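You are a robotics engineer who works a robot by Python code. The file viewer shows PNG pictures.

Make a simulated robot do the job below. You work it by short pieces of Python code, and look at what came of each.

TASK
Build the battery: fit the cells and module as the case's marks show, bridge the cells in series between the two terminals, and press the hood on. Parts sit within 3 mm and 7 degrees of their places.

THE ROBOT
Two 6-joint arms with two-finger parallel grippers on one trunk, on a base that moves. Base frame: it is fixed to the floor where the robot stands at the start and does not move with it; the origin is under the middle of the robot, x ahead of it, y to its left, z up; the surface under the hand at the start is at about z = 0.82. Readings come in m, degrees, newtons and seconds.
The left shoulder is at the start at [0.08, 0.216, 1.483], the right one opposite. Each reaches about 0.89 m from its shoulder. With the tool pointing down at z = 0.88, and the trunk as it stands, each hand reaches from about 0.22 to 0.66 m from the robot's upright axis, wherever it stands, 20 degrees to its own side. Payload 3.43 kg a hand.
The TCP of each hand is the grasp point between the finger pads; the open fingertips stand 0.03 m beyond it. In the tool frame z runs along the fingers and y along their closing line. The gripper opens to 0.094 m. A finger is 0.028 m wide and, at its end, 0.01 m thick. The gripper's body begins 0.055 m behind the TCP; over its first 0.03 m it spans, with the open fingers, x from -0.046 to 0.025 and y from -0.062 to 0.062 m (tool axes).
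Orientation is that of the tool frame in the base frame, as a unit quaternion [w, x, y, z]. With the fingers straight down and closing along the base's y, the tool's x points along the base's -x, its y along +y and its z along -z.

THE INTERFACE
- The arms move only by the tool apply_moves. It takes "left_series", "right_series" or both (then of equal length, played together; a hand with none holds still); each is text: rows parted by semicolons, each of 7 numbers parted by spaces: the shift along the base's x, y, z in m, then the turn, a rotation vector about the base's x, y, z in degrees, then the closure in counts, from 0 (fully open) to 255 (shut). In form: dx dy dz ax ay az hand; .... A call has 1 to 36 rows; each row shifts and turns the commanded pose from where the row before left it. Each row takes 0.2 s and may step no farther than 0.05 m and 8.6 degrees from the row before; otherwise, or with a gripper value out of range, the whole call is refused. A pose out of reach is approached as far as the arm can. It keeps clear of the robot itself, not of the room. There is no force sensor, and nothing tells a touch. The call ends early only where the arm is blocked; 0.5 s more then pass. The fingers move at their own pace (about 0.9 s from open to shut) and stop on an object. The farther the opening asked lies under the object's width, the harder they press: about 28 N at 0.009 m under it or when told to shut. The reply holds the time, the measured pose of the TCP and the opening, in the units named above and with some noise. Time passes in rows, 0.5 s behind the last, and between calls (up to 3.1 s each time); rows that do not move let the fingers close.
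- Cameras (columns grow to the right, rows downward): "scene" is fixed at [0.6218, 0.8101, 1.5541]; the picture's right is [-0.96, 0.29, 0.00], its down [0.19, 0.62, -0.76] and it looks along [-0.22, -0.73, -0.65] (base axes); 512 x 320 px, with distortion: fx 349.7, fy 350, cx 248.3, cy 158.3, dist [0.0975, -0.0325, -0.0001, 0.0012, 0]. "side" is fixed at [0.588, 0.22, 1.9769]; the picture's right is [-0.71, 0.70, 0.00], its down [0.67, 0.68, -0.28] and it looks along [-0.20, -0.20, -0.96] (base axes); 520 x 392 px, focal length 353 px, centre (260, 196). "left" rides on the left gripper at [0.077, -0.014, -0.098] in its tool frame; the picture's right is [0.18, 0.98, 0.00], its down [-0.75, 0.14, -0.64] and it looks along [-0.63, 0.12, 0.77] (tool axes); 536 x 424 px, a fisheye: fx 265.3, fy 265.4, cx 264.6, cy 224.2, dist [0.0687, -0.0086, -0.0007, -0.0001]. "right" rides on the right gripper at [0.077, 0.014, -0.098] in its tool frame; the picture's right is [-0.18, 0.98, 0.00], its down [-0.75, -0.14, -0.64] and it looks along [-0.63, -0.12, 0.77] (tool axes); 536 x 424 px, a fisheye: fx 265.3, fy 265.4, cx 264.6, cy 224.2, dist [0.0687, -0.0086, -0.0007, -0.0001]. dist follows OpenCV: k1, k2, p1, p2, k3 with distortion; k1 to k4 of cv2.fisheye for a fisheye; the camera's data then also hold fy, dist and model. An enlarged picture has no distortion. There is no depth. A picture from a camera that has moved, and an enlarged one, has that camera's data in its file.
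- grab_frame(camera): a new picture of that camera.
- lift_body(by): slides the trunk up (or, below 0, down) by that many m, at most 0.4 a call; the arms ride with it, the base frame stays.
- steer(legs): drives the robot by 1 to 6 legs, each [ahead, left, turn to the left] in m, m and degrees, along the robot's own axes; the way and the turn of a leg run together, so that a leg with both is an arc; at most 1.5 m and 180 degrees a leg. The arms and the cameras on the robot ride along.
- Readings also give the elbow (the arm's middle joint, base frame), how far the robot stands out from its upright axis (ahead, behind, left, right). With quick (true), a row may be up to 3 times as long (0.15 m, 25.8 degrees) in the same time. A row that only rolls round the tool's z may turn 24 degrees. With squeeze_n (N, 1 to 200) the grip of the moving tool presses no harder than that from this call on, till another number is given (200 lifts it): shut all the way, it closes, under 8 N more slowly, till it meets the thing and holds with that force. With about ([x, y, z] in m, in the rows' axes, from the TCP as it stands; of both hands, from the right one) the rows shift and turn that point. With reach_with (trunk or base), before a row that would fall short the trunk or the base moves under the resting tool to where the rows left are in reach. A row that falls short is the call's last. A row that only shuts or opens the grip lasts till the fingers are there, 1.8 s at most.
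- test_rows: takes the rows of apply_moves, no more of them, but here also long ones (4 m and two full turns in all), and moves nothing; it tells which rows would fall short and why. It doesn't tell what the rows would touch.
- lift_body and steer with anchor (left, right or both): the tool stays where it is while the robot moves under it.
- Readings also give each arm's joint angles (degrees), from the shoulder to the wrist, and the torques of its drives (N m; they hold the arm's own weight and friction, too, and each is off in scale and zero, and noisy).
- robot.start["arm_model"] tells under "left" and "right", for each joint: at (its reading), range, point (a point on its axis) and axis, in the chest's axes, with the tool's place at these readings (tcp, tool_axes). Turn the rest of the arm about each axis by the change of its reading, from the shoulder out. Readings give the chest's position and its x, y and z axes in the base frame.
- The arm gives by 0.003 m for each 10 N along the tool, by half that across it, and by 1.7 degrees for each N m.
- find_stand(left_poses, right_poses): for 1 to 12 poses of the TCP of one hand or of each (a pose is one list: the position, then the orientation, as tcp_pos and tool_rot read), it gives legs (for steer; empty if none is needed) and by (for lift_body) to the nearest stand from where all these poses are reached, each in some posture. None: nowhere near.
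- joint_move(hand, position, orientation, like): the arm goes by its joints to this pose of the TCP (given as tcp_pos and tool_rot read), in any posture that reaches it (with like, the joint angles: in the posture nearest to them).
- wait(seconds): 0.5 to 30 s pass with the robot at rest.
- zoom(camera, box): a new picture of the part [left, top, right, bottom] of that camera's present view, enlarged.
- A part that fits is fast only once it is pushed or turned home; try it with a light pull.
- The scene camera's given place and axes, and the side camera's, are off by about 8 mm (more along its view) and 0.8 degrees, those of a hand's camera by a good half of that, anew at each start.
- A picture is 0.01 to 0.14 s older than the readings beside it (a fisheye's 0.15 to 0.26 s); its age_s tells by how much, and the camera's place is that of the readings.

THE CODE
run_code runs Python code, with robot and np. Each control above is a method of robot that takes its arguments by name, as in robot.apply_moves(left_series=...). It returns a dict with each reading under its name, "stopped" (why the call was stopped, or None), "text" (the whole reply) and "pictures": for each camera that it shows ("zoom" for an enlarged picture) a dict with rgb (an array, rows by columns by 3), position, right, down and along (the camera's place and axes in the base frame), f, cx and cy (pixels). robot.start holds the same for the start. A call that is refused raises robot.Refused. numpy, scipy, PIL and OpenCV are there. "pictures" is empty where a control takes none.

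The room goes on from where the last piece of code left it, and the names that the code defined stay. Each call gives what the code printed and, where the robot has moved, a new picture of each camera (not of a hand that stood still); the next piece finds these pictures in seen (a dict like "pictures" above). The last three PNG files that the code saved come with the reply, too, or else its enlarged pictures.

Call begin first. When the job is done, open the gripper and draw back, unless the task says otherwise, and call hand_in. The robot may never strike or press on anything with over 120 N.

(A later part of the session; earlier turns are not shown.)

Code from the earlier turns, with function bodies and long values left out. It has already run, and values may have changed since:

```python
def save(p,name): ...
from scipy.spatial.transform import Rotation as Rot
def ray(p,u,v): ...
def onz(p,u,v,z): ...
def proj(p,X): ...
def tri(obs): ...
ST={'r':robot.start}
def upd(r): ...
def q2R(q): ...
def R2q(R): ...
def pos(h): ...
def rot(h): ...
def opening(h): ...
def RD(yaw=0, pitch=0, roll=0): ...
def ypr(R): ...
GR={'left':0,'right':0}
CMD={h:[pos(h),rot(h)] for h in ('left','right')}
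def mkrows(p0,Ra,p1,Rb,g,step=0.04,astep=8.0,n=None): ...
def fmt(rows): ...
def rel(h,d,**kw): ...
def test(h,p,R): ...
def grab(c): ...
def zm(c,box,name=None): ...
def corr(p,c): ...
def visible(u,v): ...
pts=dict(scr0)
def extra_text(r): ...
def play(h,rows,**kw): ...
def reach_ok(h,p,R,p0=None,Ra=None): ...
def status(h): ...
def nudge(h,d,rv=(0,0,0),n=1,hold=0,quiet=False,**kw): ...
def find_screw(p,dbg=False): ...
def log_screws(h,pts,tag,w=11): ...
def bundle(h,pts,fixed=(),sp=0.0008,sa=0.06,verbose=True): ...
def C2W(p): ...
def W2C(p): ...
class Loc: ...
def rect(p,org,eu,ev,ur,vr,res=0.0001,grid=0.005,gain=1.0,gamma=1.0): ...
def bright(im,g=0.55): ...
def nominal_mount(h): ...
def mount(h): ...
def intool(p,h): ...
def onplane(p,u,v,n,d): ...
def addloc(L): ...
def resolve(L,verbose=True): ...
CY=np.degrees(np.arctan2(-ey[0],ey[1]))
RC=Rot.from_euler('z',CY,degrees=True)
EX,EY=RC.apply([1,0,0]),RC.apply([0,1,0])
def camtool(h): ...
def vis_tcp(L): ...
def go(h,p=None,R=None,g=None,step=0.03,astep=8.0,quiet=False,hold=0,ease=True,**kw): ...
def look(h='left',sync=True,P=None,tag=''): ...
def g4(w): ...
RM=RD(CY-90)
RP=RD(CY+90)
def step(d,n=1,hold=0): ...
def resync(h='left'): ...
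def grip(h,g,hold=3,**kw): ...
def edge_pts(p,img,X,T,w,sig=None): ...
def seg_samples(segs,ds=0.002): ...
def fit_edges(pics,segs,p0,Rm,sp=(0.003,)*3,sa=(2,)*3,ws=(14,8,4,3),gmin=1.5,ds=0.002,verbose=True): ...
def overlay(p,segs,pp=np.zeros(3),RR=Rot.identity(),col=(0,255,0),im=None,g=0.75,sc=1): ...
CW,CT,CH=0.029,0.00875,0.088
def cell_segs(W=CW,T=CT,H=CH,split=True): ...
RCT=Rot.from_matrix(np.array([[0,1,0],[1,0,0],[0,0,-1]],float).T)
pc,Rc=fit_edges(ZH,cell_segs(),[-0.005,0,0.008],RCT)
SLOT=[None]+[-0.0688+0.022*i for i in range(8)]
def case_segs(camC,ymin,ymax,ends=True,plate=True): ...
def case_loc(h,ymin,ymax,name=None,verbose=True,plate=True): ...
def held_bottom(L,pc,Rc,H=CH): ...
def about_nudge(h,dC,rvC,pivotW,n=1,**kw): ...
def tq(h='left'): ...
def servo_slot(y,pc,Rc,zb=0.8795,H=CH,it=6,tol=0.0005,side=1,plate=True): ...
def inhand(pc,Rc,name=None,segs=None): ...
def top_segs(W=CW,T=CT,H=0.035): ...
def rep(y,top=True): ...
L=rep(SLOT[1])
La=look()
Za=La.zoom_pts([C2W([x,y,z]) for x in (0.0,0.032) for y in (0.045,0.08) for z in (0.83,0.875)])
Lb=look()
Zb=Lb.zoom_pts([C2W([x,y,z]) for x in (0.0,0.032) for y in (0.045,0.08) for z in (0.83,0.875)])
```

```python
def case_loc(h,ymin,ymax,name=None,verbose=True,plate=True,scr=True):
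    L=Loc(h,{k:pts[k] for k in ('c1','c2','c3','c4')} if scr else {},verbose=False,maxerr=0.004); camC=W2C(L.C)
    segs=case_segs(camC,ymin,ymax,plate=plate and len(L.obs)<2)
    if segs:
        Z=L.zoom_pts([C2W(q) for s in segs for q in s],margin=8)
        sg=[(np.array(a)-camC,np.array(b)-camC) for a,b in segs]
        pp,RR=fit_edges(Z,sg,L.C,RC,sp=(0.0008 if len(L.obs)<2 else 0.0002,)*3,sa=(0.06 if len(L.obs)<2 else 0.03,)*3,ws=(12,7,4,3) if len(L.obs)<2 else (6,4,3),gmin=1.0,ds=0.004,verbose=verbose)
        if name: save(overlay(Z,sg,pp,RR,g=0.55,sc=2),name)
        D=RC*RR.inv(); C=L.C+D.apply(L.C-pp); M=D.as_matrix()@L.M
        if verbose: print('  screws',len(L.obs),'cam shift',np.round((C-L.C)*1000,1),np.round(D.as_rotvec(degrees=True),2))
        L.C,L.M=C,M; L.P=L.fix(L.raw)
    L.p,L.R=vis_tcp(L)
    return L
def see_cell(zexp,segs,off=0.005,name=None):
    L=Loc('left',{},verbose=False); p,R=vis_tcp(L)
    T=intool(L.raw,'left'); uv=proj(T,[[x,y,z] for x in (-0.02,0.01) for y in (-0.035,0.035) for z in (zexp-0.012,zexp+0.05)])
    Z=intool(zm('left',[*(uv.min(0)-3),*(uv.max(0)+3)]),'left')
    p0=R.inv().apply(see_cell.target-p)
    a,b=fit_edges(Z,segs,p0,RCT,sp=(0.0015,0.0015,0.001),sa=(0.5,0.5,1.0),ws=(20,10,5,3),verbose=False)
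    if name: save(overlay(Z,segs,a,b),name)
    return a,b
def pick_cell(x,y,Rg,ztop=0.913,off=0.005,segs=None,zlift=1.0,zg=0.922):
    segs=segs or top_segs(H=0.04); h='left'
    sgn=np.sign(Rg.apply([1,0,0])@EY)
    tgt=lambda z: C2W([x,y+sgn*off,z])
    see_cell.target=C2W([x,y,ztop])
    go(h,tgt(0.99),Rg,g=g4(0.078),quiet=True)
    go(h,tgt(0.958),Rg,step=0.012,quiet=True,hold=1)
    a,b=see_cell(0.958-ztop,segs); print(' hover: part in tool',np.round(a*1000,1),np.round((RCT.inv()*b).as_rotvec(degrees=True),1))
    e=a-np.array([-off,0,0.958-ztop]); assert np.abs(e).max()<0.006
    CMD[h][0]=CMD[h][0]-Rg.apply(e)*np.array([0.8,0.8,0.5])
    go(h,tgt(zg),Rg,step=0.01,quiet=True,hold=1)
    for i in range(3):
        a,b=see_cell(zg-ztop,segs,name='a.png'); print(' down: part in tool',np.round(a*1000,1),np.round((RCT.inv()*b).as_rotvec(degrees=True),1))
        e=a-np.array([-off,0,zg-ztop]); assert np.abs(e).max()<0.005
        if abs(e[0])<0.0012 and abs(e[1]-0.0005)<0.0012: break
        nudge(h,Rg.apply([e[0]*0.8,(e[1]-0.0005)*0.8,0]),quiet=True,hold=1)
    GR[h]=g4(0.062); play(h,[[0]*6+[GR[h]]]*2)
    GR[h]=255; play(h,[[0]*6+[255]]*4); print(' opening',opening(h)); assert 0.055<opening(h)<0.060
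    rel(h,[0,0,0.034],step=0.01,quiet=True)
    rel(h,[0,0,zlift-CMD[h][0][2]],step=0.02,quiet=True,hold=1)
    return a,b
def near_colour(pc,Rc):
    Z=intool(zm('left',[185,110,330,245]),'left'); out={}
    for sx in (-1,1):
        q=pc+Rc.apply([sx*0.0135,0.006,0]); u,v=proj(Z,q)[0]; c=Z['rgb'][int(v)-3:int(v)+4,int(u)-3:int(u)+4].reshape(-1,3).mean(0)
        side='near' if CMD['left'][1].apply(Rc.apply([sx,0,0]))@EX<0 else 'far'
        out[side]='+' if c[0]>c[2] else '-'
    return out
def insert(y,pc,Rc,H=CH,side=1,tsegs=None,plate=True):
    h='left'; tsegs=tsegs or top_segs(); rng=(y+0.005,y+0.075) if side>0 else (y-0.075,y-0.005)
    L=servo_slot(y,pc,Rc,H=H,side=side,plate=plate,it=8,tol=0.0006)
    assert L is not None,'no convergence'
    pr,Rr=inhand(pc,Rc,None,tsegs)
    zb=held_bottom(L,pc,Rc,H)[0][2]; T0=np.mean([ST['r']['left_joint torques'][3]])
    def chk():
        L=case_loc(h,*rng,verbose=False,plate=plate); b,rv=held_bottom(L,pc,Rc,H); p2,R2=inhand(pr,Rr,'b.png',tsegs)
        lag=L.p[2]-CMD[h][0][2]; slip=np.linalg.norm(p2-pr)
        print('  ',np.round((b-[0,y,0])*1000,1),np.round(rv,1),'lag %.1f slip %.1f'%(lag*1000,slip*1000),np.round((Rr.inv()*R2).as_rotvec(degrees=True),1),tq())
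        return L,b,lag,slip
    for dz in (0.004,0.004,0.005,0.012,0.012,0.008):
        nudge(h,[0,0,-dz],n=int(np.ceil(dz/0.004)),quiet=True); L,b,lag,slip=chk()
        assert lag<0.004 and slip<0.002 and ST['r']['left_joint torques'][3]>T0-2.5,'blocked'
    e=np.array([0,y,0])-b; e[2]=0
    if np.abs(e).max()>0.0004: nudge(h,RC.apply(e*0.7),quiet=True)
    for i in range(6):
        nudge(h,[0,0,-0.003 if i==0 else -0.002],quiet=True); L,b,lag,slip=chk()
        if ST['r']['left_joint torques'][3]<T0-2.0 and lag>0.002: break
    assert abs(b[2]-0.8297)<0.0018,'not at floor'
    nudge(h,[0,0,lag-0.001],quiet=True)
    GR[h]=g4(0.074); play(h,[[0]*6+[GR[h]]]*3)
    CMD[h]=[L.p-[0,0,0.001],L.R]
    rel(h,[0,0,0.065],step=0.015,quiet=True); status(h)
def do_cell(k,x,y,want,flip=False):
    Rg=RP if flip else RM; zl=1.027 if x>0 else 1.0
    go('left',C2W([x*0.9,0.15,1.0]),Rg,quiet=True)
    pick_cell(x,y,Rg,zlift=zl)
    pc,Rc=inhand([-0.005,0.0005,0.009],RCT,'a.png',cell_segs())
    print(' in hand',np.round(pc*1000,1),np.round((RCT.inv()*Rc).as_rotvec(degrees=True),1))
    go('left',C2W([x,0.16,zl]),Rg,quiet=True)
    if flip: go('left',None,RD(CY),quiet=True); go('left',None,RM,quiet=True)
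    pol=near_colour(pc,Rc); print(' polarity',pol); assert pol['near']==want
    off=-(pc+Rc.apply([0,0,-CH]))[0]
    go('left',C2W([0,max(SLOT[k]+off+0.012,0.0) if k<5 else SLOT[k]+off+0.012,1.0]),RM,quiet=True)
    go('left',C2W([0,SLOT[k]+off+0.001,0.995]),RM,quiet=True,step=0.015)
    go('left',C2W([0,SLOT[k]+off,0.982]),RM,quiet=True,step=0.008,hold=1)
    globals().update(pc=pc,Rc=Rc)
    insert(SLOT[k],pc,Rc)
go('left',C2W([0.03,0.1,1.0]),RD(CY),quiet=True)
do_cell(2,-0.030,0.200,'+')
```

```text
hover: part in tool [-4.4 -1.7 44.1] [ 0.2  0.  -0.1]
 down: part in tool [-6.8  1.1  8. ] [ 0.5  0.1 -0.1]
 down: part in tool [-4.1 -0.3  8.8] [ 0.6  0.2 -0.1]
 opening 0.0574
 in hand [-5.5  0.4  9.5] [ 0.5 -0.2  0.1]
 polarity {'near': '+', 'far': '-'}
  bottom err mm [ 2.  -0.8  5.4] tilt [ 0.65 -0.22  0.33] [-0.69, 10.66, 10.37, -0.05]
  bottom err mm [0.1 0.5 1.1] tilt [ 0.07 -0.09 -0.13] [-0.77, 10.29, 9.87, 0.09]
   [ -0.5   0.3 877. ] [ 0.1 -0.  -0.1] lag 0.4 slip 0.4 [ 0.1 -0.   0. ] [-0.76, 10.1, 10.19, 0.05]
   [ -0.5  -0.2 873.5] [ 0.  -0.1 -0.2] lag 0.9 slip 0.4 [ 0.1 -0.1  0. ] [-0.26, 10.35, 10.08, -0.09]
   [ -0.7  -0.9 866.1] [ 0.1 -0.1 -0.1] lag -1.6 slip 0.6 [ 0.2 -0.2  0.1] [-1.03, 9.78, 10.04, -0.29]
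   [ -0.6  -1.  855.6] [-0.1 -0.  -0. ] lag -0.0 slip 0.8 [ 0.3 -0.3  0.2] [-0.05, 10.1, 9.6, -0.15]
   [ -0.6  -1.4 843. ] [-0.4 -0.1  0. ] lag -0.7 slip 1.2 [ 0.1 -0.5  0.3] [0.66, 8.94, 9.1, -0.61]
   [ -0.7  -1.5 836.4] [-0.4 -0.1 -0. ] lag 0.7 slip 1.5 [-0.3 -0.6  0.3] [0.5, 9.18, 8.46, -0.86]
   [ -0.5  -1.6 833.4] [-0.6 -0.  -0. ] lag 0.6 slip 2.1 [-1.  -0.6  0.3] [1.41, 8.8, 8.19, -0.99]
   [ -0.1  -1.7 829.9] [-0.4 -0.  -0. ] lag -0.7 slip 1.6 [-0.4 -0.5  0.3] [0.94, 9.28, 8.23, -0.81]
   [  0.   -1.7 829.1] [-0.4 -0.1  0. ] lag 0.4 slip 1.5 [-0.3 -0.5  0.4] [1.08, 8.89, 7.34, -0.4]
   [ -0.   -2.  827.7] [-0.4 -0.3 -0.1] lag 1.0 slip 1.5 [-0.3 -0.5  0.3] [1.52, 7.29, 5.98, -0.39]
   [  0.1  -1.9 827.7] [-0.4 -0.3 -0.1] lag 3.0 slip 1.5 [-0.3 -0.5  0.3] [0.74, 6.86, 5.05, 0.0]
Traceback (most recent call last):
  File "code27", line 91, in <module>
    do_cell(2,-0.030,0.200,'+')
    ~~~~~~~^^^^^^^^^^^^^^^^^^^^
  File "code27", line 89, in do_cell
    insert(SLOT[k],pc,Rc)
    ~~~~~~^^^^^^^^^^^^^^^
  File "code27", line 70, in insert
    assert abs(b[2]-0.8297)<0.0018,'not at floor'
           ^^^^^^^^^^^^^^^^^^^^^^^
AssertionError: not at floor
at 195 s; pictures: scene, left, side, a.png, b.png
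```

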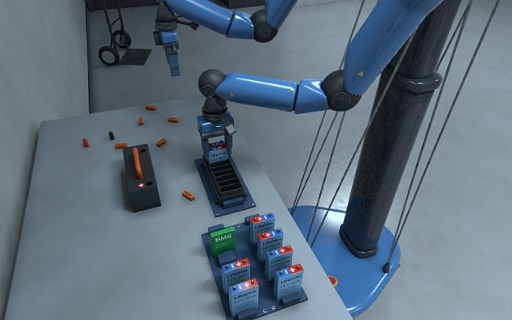

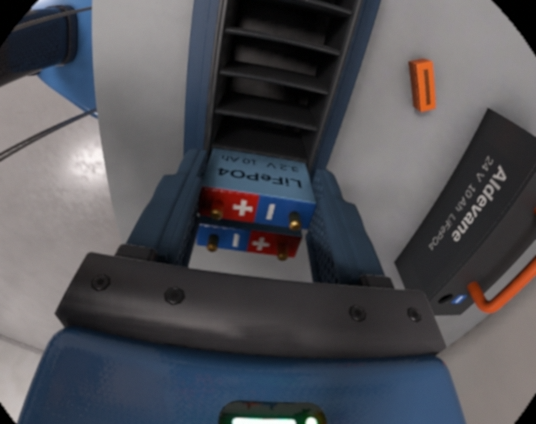

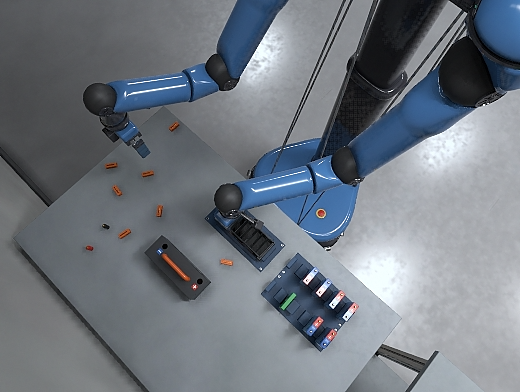

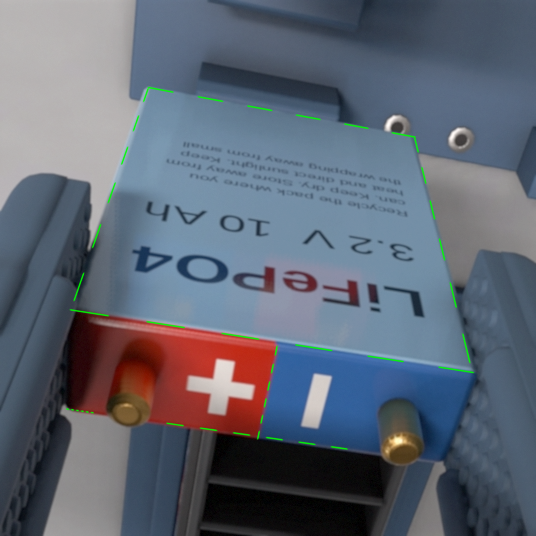

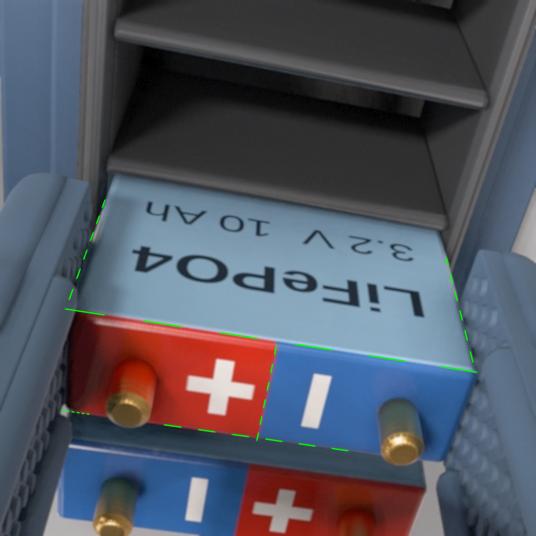

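```python
nudge('left',RC.apply([0,-0.0015,0.002]),hold=1)
L=case_loc('left',SLOT[2]+0.005,SLOT[2]+0.075)
print(W2C(L.p),held_bottom(L,pc,Rc))
grip('left',g4(0.074),hold=2)
CMD['left']=[L.p-[0,0,0.001],L.R]
rel('left',[0,0,0.065],step=0.015,quiet=True)
go('left',C2W([0.065,-0.045,0.99]),RD(CY),hold=1,quiet=True)
La=look(); Za=La.zoom_pts([C2W([x,y,0.918]) for x in (-0.033,0.033) for y in (-0.085,-0.03)])
go('left',C2W([0.02,-0.045,0.99]),RD(CY),hold=1,quiet=True)
Lb=look(); Zb=Lb.zoom_pts([C2W([x,y,0.918]) for x in (-0.033,0.033) for y in (-0.085,-0.03)])
print(W2C(La.C),W2C(Lb.C))
save(np.hstack([rect(Z_,C2W([0,0,0.918]),EY,EX,(-0.083,-0.033),(-0.033,0.033),res=0.0001,gamma=0.8,grid=0.002) for Z_ in (Za,Zb)]),'a.png')
```

```text
left t=195.2 pos [ 0.4793 -0.0061  0.9256] ypr [-87.2  -0.9   0.1] open 0.0574 err [ 0.1 -0.5  1.5] J [-28.7, 16.0, 0.0, 78.1, 0.7, -93.8, -58.6] T [0.57, 8.08, 0.25, 7.77, -1.59, 0.15, 0.01]
  seg res px [-0.9, 0.1, 1.2, -0.2, 0.3]
  screws 0 cam shift [ 1.2 -0.9 -0.1] [ 0.   -0.01 -0.  ]
[-0.0005 -0.0425  0.9252] (array([ 0.0002, -0.0486,  0.8278]), array([-0.2789, -0.2021, -0.0828]))
left t=196.4 pos [ 0.4797 -0.0049  0.9238] ypr [-87.2  -0.9   0.1] open 0.0746 err [ 0.5  0.7 -0.3] J [-28.7, 16.0, 0.0, 77.8, 0.6, -93.3, -58.6] T [-0.83, 9.52, 0.4, 9.19, -0.06, -0.01, 0.06]
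 vis ['c2', 'c3', 'c4', 'r1', 'r2'] case mm [ 65.3 -43.2 987. ] vs cmd [ 0.3  1.8 -3. ] deg [-0.    0.34 -0.12]
 vis ['c1', 'c2', 'c4', 'r1', 'r2'] case mm [ 20.7 -45.3 990.8] vs cmd [ 0.7 -0.3  0.8] deg [-0.18 -0.02 -0.16]
[-0.0089 -0.0537  1.0851] [-0.0541 -0.0555  1.0884]
at 204 s; pictures: scene, left, side, a.png
```

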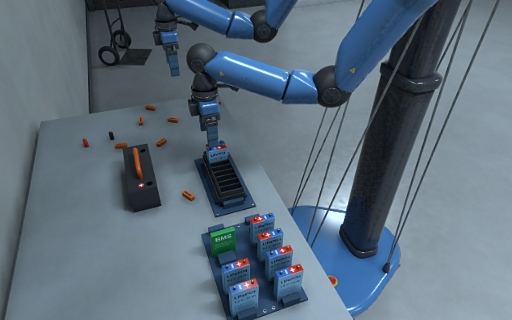

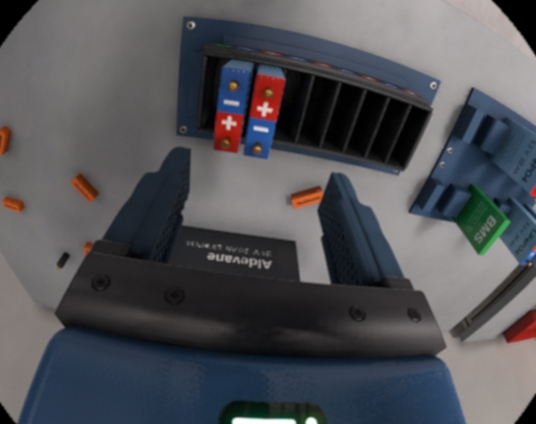

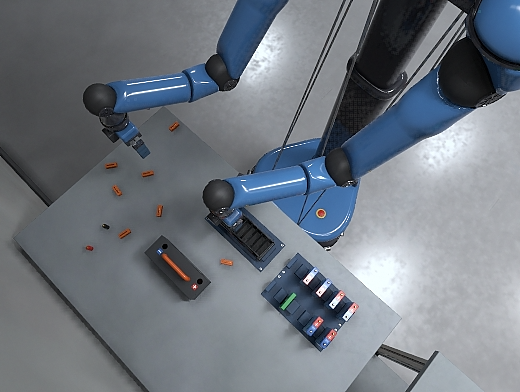

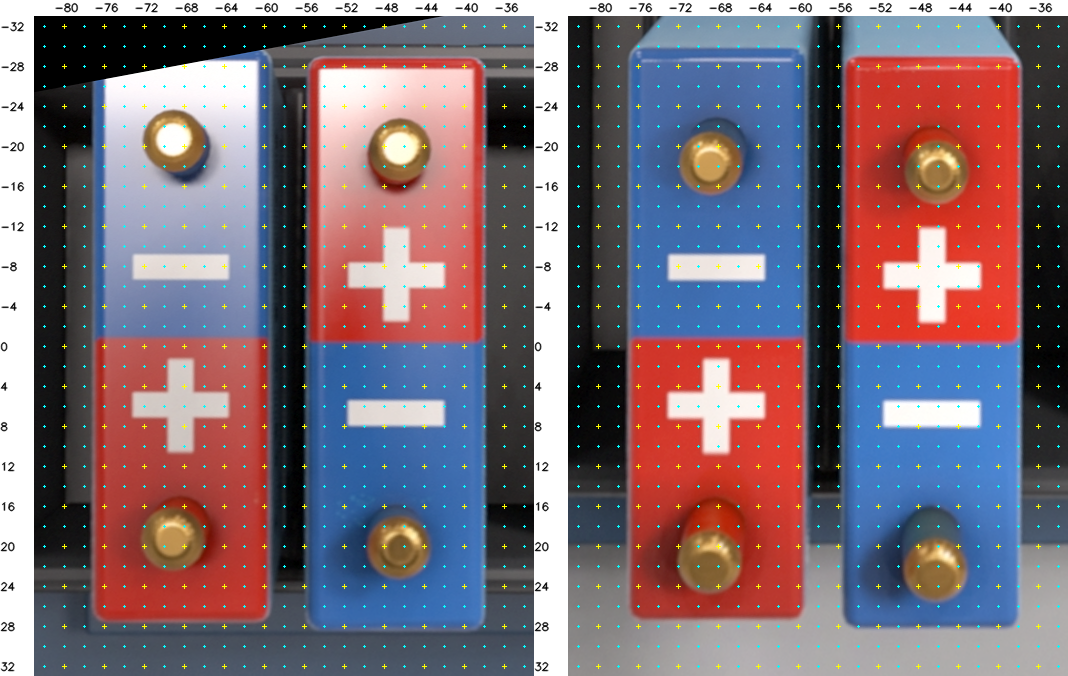

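```python
AM=robot.start['arm_model']
def fk(h,J):
    m=AM[h]; Rr=Rot.identity(); t=np.zeros(3); P=[];A=[]
    for i in range(7):
        a=np.array(m['axis'][i]); p=np.array(m['point'][i])
        pw=Rr.apply(p)+t; aw=Rr.apply(a); P.append(pw);A.append(aw)
        if np.linalg.norm(a)<0.5: continue
        dR=Rot.from_rotvec(aw/np.linalg.norm(aw)*np.radians(J[i]-m['at'][i])); t=dR.apply(t-pw)+pw; Rr=dR*Rr
    return Rr.apply(m['tcp'])+t,np.array(P),np.array(A),Rr
def torq(h,n=3):
    T=[ST['r'][h+'_joint torques']]
    for i in range(n-1): T.append(upd(robot.wait(seconds=0.5))[h+'_joint torques'])
    return np.mean(T,0)
def force(h,T0,below=0.03,n=1):
    """force that the hand exerts, in case axes, at a point below the TCP"""
    tcp,P,A,Rr=fk(h,ST['r'][h+'_joint angles']); q=tcp-[0,0,below]
    Jv=np.cross(A,q-P); w=np.array([1/0.3,1/0.5,0,1/0.35,1/0.12,1/0.12,0])
    dT=torq(h,n)-T0
    F=np.linalg.lstsq(Jv*w[:,None],dT*w,rcond=None)[0]
    return RC.inv().apply(F)
CW,CT,CH=0.0287,0.00885,0.0875
def cell_segs(W=None,T=None,H=None,split=True):
    W=W or CW;T=T or CT;H=H or CH
    s=[((-W,T,-0.001),(W,T,-0.001)),((-W,-T+0.0003,-0.0003),(-0.025,-T+0.0003,-0.0003)),((-0.014,-T+0.0003,-0.0003),(0.014,-T+0.0003,-0.0003)),
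       ((-W,T-0.0004,-0.004),(-W,T-0.0004,-H)),((W,T-0.0004,-0.004),(W,T-0.0004,-H)),((-W,T,-H+0.0006),(W,T,-H+0.0006))]
    if split: s.append(((0,-T,0),(0,T,0)))
    return s
def top_segs(W=None,T=None,H=0.035,split=True):
    s=cell_segs(W,T,H,split); del s[5]; return s
def insert(y,pc,Rc,H=None,side=1,tsegs=None,plate=True):
    H=H or CH
    h='left'; tsegs=tsegs or top_segs(); rng=(y+0.005,y+0.075) if side>0 else (y-0.075,y-0.005)
    L=servo_slot(y,pc,Rc,H=H,side=side,plate=plate,it=8,tol=0.0006)
    assert L is not None,'no convergence'
    pr,Rr=inhand(pc,Rc,None,tsegs); T0=torq(h,4)
    def chk():
        L=case_loc(h,*rng,verbose=False,plate=plate); b,rv=held_bottom(L,pc,Rc,H); p2,R2=inhand(pr,Rr,'b.png',tsegs)
        lag=L.p[2]-CMD[h][0][2]; slip=np.linalg.norm(p2-pr); F=force(h,T0,below=max(0.02,L.p[2]-0.875),n=2)
        print('  ',np.round((b-[0,y,0])*1000,1),np.round(rv,1),'lag %.1f slip %.1f'%(lag*1000,slip*1000),'F',np.round(F,1))
        return L,b,lag,slip,F
    side_c=np.zeros(3)
    for dz in (0.004,0.004,0.005,0.012,0.012,0.008):
        nudge(h,RC.apply(side_c)+[0,0,-dz],n=int(np.ceil(dz/0.004)),quiet=True); L,b,lag,slip,F=chk()
        assert lag<0.0045 and slip<0.003 and F[2]>-8,'blocked'
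        side_c=np.clip(-0.0003*F*(np.abs(F)>1.3)*[1,1,0],-0.0015,0.0015)
    for i in range(6):
        nudge(h,RC.apply(side_c)+[0,0,-0.003 if i==0 else -0.002],quiet=True); L,b,lag,slip,F=chk()
        side_c=np.zeros(3)
        if F[2]<-7 and lag>0.002: break
    assert abs(b[2]-0.8303)<0.0025,'not at floor'
    nudge(h,[0,0,lag-0.001],quiet=True)
    GR[h]=g4(0.074); play(h,[[0]*6+[GR[h]]]*3)
    CMD[h]=[L.p-[0,0,0.001],L.R]
    rel(h,[0,0,0.065],step=0.015,quiet=True); status(h)
def servo_slot(y,pc,Rc,zb=0.8798,H=None,it=6,tol=0.0005,side=1,plate=True):
    H=H or CH
    for i in range(it):
        L=case_loc('left',*( (y+0.005,y+0.08) if side>0 else (y-0.08,y-0.005)),verbose=False,plate=plate)
        CMD['left']=[L.p,L.R]
        b,rv=held_bottom(L,pc,Rc,H); e=np.array([-0.0002,y,zb])-b
        print('  bottom err mm',np.round(-e*1000,1),'tilt',np.round(rv,2),len(L.obs))
        if abs(e[0])<tol and abs(e[1])<tol and abs(e[2])<0.002 and np.abs(rv).max()<0.4: return L
        k=0.8; e[:2]*=k
        if e[2]>-0.001 and e[2]<0.002: e[2]=0
        rv=np.where(np.abs(rv)>0.2,rv,0)
        about_nudge('left',e,-rv*k,C2W(b),n=max(1,int(np.linalg.norm(e)/0.003)),quiet=True,hold=1)
    return None
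go('left',C2W([0.0,0.05,1.0]),RD(CY),quiet=True)
do_cell(3,-0.030,0.250,'-')
```

```text
hover: part in tool [-5.1  0.5 44. ] [ 0.8  0.2 -0.5]
 down: part in tool [-6.2  0.1  9.2] [ 1.8  0.5 -0.6]
 down: part in tool [-5.8  0.7  8.6] [ 1.7  0.5 -0.6]
 opening 0.0577
 in hand [-5.4  0.6  8.8] [ 0.3  0.2 -0.4]
 polarity {'near': '-', 'far': '+'}
  bottom err mm [ 0.1 -0.2  6.9] tilt [ 0.19  0.2  -0.2 ] 0
  bottom err mm [-0.8 -0.5  1.5] tilt [ 0.27  0.18 -0.26] 0
  bottom err mm [-0.1  0.2 -0.6] tilt [ 0.24  0.26 -0.11] 0
   [  0.2   0.2 876. ] [ 0.3  0.2 -0.2] lag 0.8 slip 0.1 F [0.1 0.  0.1]
   [ -0.3   0.2 873.5] [-0.1  0.1 -0. ] lag 2.3 slip 0.2 F [2.  1.4 0.1]
   [ -0.2  -0.1 865.5] [0.  0.2 0. ] lag -0.7 slip 0.4 F [-0.3 -0.   0.6]
   [  0.   -0.3 855.4] [0.1 0.2 0.1] lag 1.2 slip 0.2 F [-0.2  0.1  0.5]
   [ -0.6   0.1 840.8] [ 0.1 -0.   0. ] lag -1.4 slip 0.6 F [-1.9  0.1  1. ]
   [ -0.9  -0.4 833.9] [0.1 0.3 0.1] lag -0.3 slip 0.6 F [0.3 0.1 0.4]
   [ -0.3  -1.  832.2] [-0.   0.3  0. ] lag 1.0 slip 0.7 F [-0.2  0.   0.7]
   [ -0.2  -0.1 830.6] [-0.1  0.2  0. ] lag 1.4 slip 0.7 F [ 0.   1.6 -0.4]
   [ -0.2  -0.1 830.6] [-0.2  0.2  0. ] lag 3.3 slip 0.7 F [ 1.9  1.4 -6.9]
   [ -0.   -0.1 830.5] [-0.2  0.2  0. ] lag 5.3 slip 0.7 F [  3.6   0.8 -11.6]
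left t=247.8 pos [0.4771 0.0156 0.991 ] ypr [-86.9  -0.4  -0.1] open 0.0746 err [-0.6 -0.8  0.2] J [-26.4, 15.0, 0.0, 91.4, 0.5, -106.2, -60.4] T [-0.57, 9.73, 0.27, 9.1, -0.04, -0.09, 0.07]
at 248 s; pictures: scene, left, side, a.png, b.png
```

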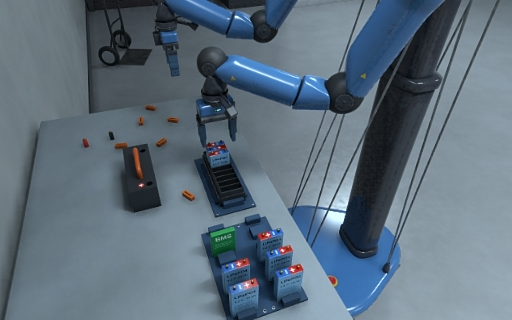

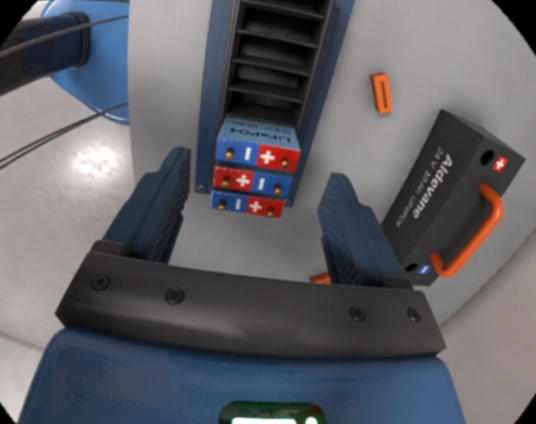

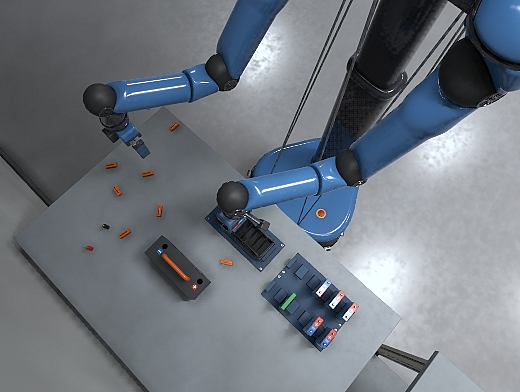

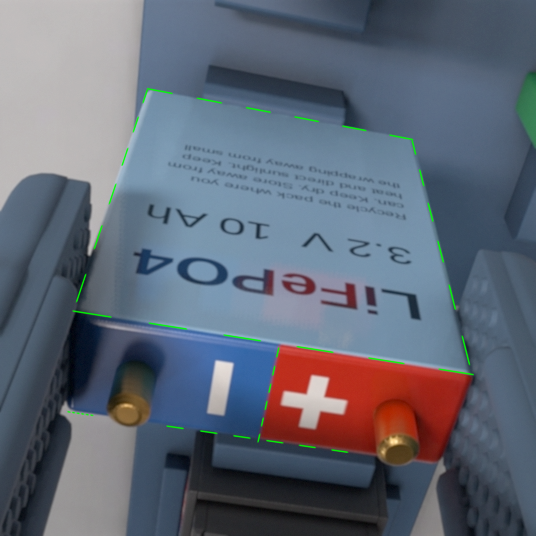

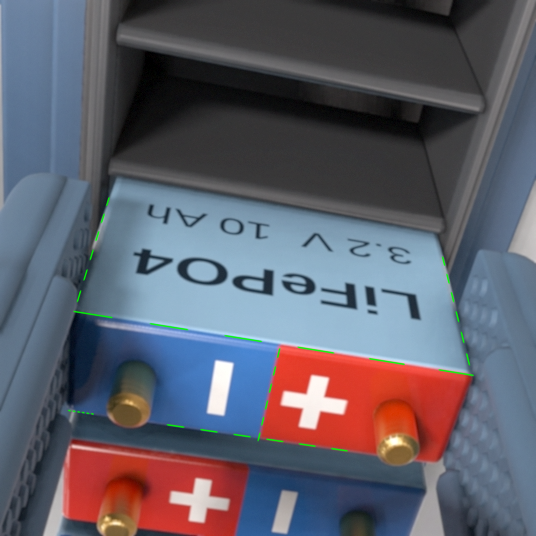

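```python
do_cell(4,0.070,0.350,'+')
```

```text
hover: part in tool [-4.8 -0.2 43.8] [ 0.9 -0.2 -0.1]
 down: part in tool [-6.   1.4  8.8] [ 1.4  0.  -0.3]
 opening 0.0577
 in hand [-6.   0.1  7.2] [ 0.3 -0.3 -0.1]
 polarity {'near': '+', 'far': '-'}
  bottom err mm [ 0.2 -0.2  8.7] tilt [ 0.26 -0.18  0.23] 0
  bottom err mm [0.8 0.9 0.6] tilt [ 0.31 -0.22 -0.32] 0
  bottom err mm [1.8 0.8 0.3] tilt [-0.12  0.04  0.2 ] 0
  bottom err mm [-0.1 -0.2 -0.9] tilt [-0.19  0.03  0.23] 0
   [ -1.6   0.4 877.6] [-0.2  0.1  0.2] lag 2.8 slip 0.1 F [-0.2  0.   0.4]
   [ -1.1   0.3 873.4] [-0.1 -0.3  0.2] lag 2.5 slip 0.3 F [-3.4 -0.2  0.7]
   [ -0.9   0.  866.9] [-0.1  0.1  0.2] lag 1.0 slip 0.4 F [-0.9  0.   0. ]
   [ -1.3  -0.4 853. ] [-0.1 -0.2  0.2] lag -0.8 slip 0.3 F [-0.8 -1.8 -0.1]
   [ -1.   -0.3 843.2] [-0.1 -0.2 -0.1] lag 1.4 slip 0.5 F [-1.1 -0.2  0.6]
   [ -1.    0.  835.3] [-0.1 -0.1 -0.3] lag 1.5 slip 1.1 F [ 0.1 -0.1 -0. ]
   [ -1.   -0.6 830.5] [-0.  -0.  -0.2] lag -0.3 slip 0.6 F [ 0.  -0.1 -0.2]
   [ -0.5  -0.6 830.7] [-0.3 -0.2 -0.1] lag 1.8 slip 0.8 F [ 0.2  1.6 -5.3]
   [ -0.5  -0.8 830.4] [-0.3 -0.2 -0.1] lag 3.6 slip 0.8 F [  2.9   0.8 -12.6]
left t=288.6 pos [0.4748 0.0398 0.9887] ypr [-87.4  -0.4  -0.1] open 0.0745 err [-1.2  1.3 -0.4] J [-23.8, 13.0, 0.0, 93.7, 0.5, -106.6, -63.4] T [-0.68, 8.72, 0.27, 9.2, 0.03, 0.0, 0.05]
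at 289 s; pictures: scene, left, side, a.png, b.png
```

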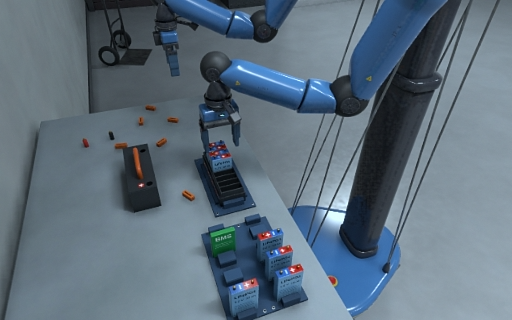

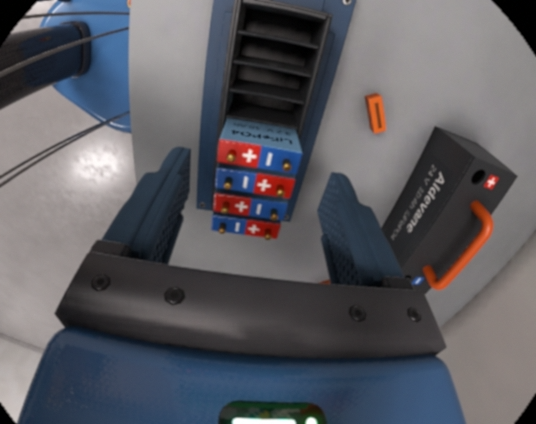

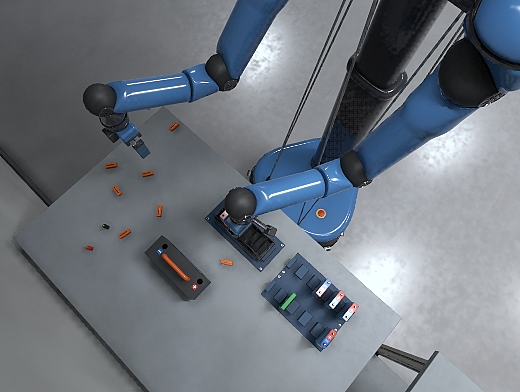

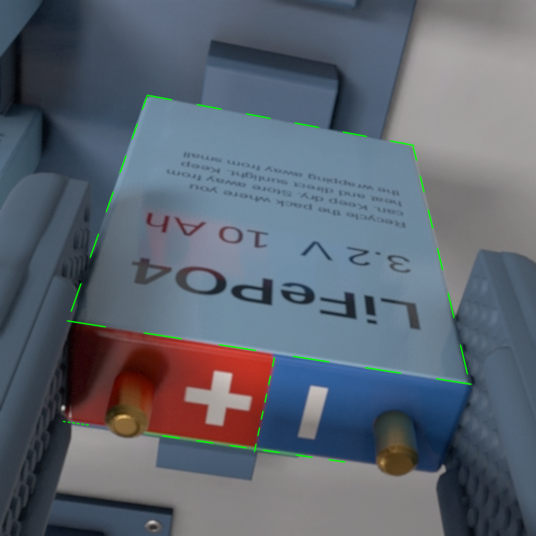

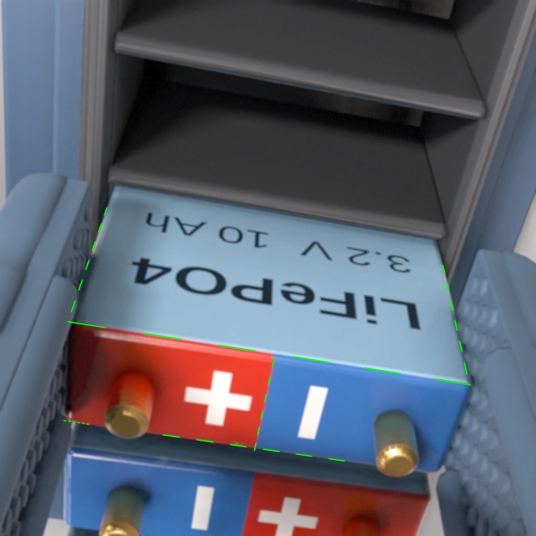

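```python
do_cell(5,-0.030,0.300,'-')
do_cell(6,-0.030,0.350,'+')
```

```text
hover: part in tool [-5.9  0.3 42.7] [ 0.8  0.2 -0.2]
 down: part in tool [-6.2 -0.2  8.5] [ 1.7  0.5 -0.3]
 opening 0.0578
 in hand [-7.1  0.7 10.2] [ 1.9  0.5 -0.3]
 polarity {'near': '-', 'far': '+'}
  bottom err mm [-0.7  0.5  5.3] tilt [ 2.11  0.59 -0.37] 2
  bottom err mm [-0.7  0.1  0.1] tilt [0.47 0.11 0.23] 1
  bottom err mm [-0.2  0.4  0.8] tilt [0.46 0.09 0.23] 1
  bottom err mm [-0.6  0.3  0.4] tilt [-0.08  0.41 -0.45] 2
  bottom err mm [-0.   0.2  0.6] tilt [-0.1  -0.21 -0.32] 2
   [  0.5  -0.8 878.6] [-0.1 -0.2  0.1] lag 2.2 slip 0.3 F [-0.  -0.2 -0.1]
   [  0.5  -0.  873.2] [-0.   0.   0.1] lag 0.8 slip 0.3 F [ 1.6 -2.2 -5.6]
   [ -0.6   0.7 868. ] [0.  0.  0.1] lag 0.6 slip 0.2 F [ 0.2 -2.5  0.1]
   [ -0.3   0.7 857.8] [-0.3  0.1  0.1] lag 2.4 slip 0.6 F [ 2.4  0.7 -1.3]
   [ -0.4   0.4 844.3] [-0.2 -0.3 -0.3] lag 0.9 slip 0.5 F [-0.6  1.3 -3. ]
   [ -1.    0.6 838.1] [-0.  -0.2 -0.2] lag 2.7 slip 0.9 F [-0.8  1.  -6.5]
   [ -1.    0.5 835. ] [ 0.  -0.2 -0.2] lag 2.6 slip 0.9 F [-1.5  0.4 -5.3]
   [ -0.9   0.7 833.9] [ 0.2 -0.1 -0.1] lag 3.5 slip 1.1 F [ 0.8  1.6 -7.7]
Traceback (most recent call last):
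  File "code31", line 1, in <module>
    do_cell(5,-0.030,0.300,'-')
    ~~~~~~~^^^^^^^^^^^^^^^^^^^^
  File "code27", line 89, in do_cell
    insert(SLOT[k],pc,Rc)
    ~~~~~~^^^^^^^^^^^^^^^
  File "code29", line 51, in insert
    assert abs(b[2]-0.8303)<0.0025,'not at floor'
           ^^^^^^^^^^^^^^^^^^^^^^^
AssertionError: not at floor
at 323 s; pictures: scene, left, side, a.png, b.png
```

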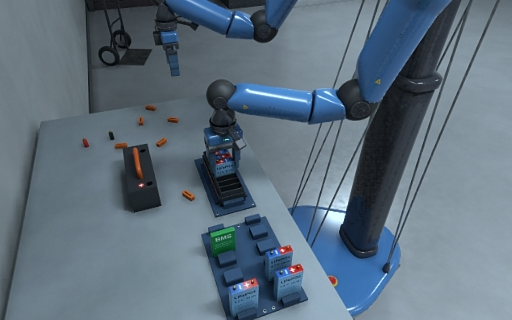

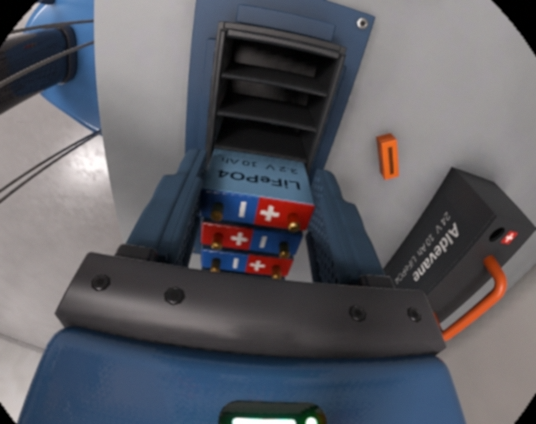

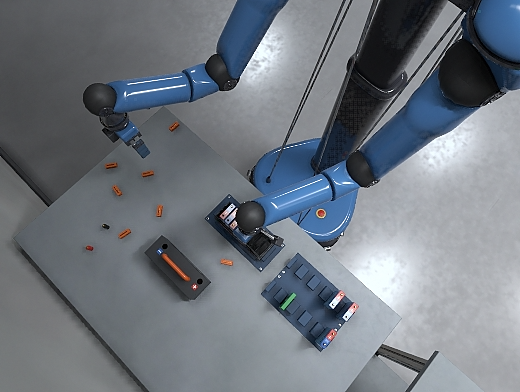

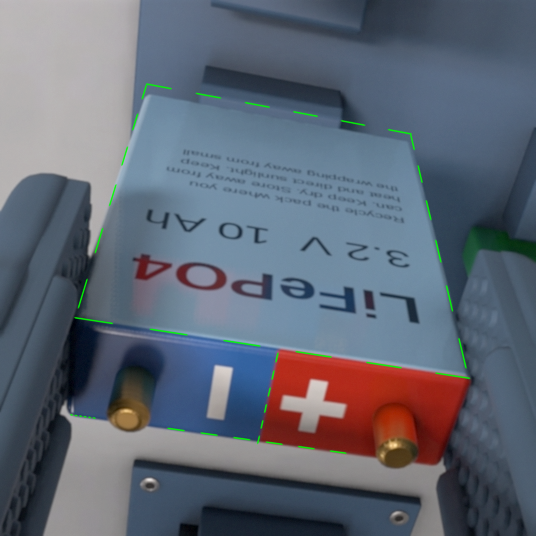

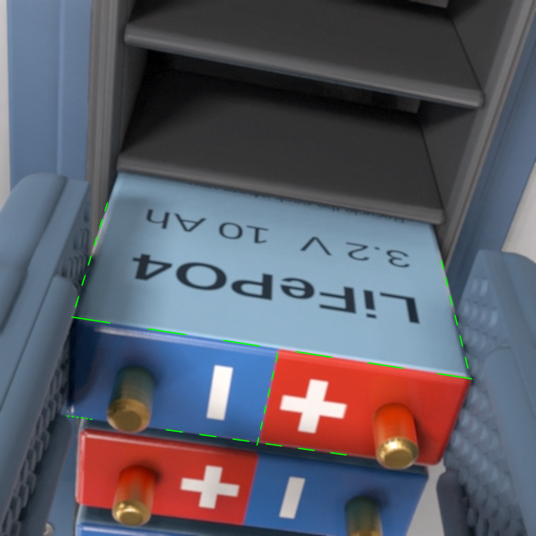

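```python
h='left'
T0=np.array([-0.7,9.0,0.3,10.0,0,0,0])
nudge(h,[0,0,0.002],quiet=True)
about_nudge(h,np.array([0.0005,0,0]),np.array([1.5,0,0]),C2W([0,SLOT[5],0.857]),n=2,hold=1)
pc=np.array([-0.0063,0.0005,0.0092]); Rc=RCT*Rot.from_rotvec([0.3,0.1,-0.2],degrees=True)
pc,Rc=fit_edges(intool(zm('left',[185,110,330,245]),'left'),top_segs(),pc,Rc,sa=(0.05,0.3,1))
print(pc*1000)
T0=torq(h,4); print(T0)
for i in range(5):
    nudge(h,[0,0,-0.002],quiet=True)
    L=case_loc(h,SLOT[5]+0.005,SLOT[5]+0.075,verbose=False); b,rv=held_bottom(L,pc,Rc,CH); lag=L.p[2]-CMD[h][0][2]; F=force(h,T0,below=0.05,n=2)
    print(np.round((b-[0,SLOT[5],0])*1000,1),np.round(rv,1),'lag %.1f'%(lag*1000),np.round(F,1),tq())
    if F[2]<-9: break
```

```text
left t=324.2 pos [0.4732 0.061  0.9292] ypr [-87.1  -1.2   0.8] open 0.0578 err [-0.5 -0.6 -0.8] J [-21.0, 9.9, 0.0, 87.3, 0.7, -96.0, -65.9] T [0.72, 9.38, 0.35, 9.55, -1.02, 0.04, 0.04]
  seg res px [-0.2, 0.5, 0.2, 0.8, -0.8, -0.2]
[-6.562   0.6782  9.2625]
[ 0.3575  9.205   0.18    9.885  -0.955   0.01    0.065 ]
[  0.2  -0.8 832. ] [-0.7 -0.4  0. ] lag 0.6 [ 1.4 -1.  -0.9] [0.32, 9.66, 10.04, 0.42]
[  0.4  -0.8 830.5] [-0.7 -0.4  0.1] lag 1.1 [ 1.  -2.9 -5.8] [-0.51, 8.54, 8.32, 0.51]
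[  0.4  -0.9 830.2] [-0.5 -0.4  0.1] lag 2.8 [ 1.9 -3.9 -9.9] [-0.5, 7.75, 7.48, 0.76]
at 329 s; pictures: scene, side, 1288_zoom.png, 1292_zoom.png, 1293_zoom.png
```

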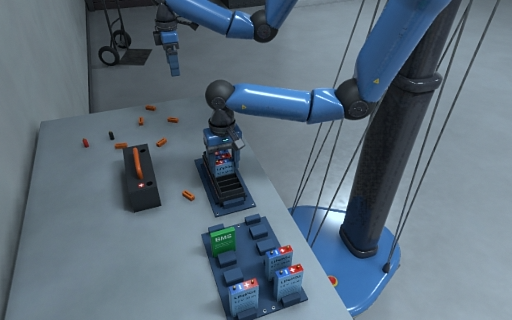

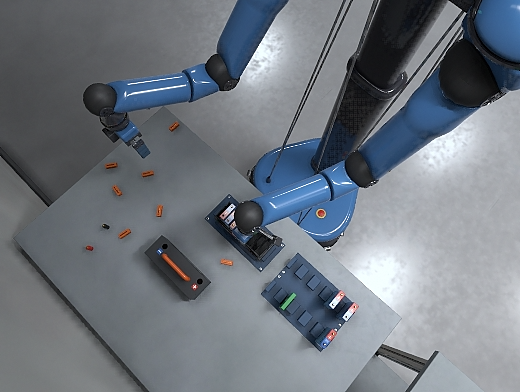

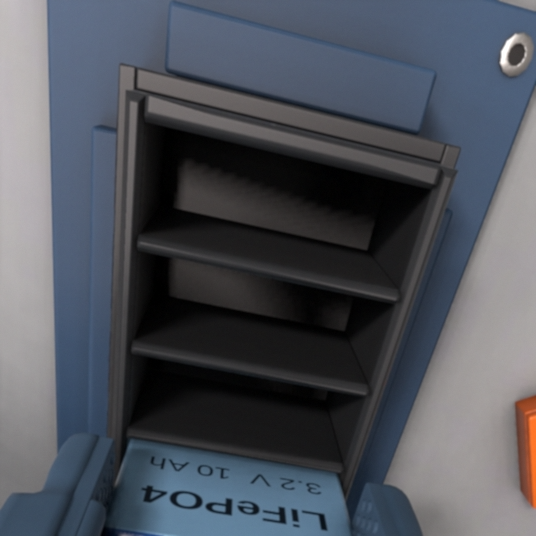

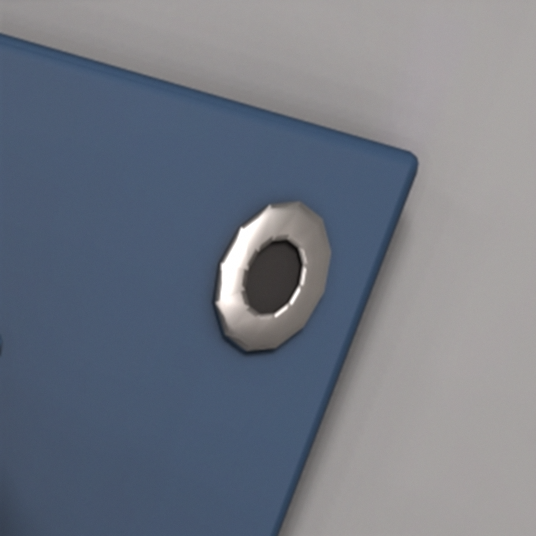

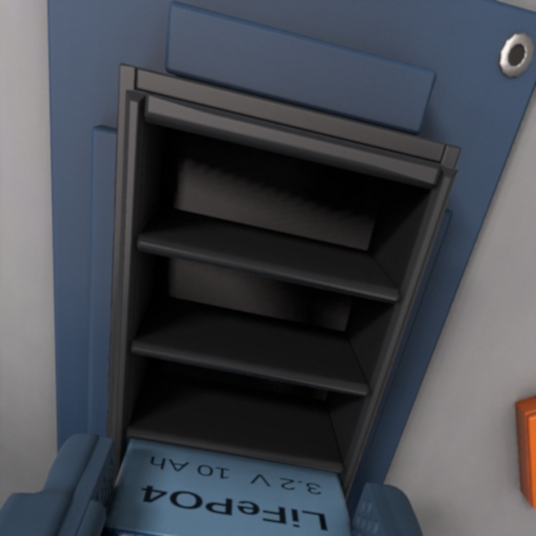

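```python
nudge(h,[0,0,0.002],quiet=True)
GR[h]=g4(0.074); play(h,[[0]*6+[GR[h]]]*3)
L=case_loc(h,SLOT[5]+0.005,SLOT[5]+0.075,verbose=False); CMD[h]=[L.p,L.R]
rel(h,[0,0,0.065],step=0.015,quiet=True)
def do_cell(k,x,y,want,flip=False):
    Rg=RP if flip else RM; zl=1.027 if x>0 else 1.0
    go('left',C2W([x*0.9,0.15,1.0]),RM,quiet=True)
    if flip: go('left',None,RD(CY),quiet=True); go('left',None,RP,quiet=True)
    a,b=pick_cell(x,y,Rg,zlift=zl)
    go('left',C2W([x,0.16,zl]),Rg,quiet=True)
    if flip: go('left',None,RD(CY),quiet=True); go('left',None,RM,quiet=True)
    off=0.0055
    go('left',C2W([0,SLOT[k]+off+0.012,1.0]),RM,quiet=True)
    go('left',C2W([0,SLOT[k]+off+0.001,0.992]),RM,quiet=True,step=0.015,hold=1)
    pc,Rc=inhand([-0.0057,0.0005,0.0087],RCT,'a.png',cell_segs())
    tl=(RCT.inv()*Rc).as_rotvec(degrees=True)
    print(' in hand',np.round(pc*1000,1),np.round(tl,1)); globals().update(pc=pc,Rc=Rc); assert np.abs(tl).max()<1.1
    pol=near_colour(pc,Rc); print(' polarity',pol); assert pol['near']==want
    off=-(pc+Rc.apply([0,0,-CH]))[0]
    go('left',C2W([0,SLOT[k]+off,0.982]),RM,quiet=True,step=0.008,hold=1)
    insert(SLOT[k],pc,Rc)
do_cell(6,-0.030,0.350,'+')
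```

```text
hover: part in tool [-5.   0.5 43.6] [0.7 0.1 0. ]
 down: part in tool [-5.3  0.1  9.2] [1.7 0.3 0. ]
 opening 0.0577
 in hand [-4.9  0.1  7.7] [0.2 0.  0.1]
 polarity {'near': '+', 'far': '-'}
  bottom err mm [2.  0.3 7.5] tilt [0.28 0.   0.15] 3
  bottom err mm [0.2 0.5 0.6] tilt [ 0.18 -0.13  0.2 ] 3
   [ -0.8   0.5 875.1] [ 0.3 -0.1  0.2] lag -1.3 slip 3.7 F [ 0.2 -0.3 -0.3]
Traceback (most recent call last):
  File "code33", line 23, in <module>
    do_cell(6,-0.030,0.350,'+')
    ~~~~~~~^^^^^^^^^^^^^^^^^^^^
  File "code33", line 22, in do_cell
    insert(SLOT[k],pc,Rc)
    ~~~~~~^^^^^^^^^^^^^^^
  File "code29", line 45, in insert
    assert lag<0.0045 and slip<0.003 and F[2]>-8,'blocked'
           ^^^^^^^^^^^^^^^^^^^^^^^^^^^^^^^^^^^^^
AssertionError: blocked
at 356 s; pictures: scene, left, side, a.png, b.png
```

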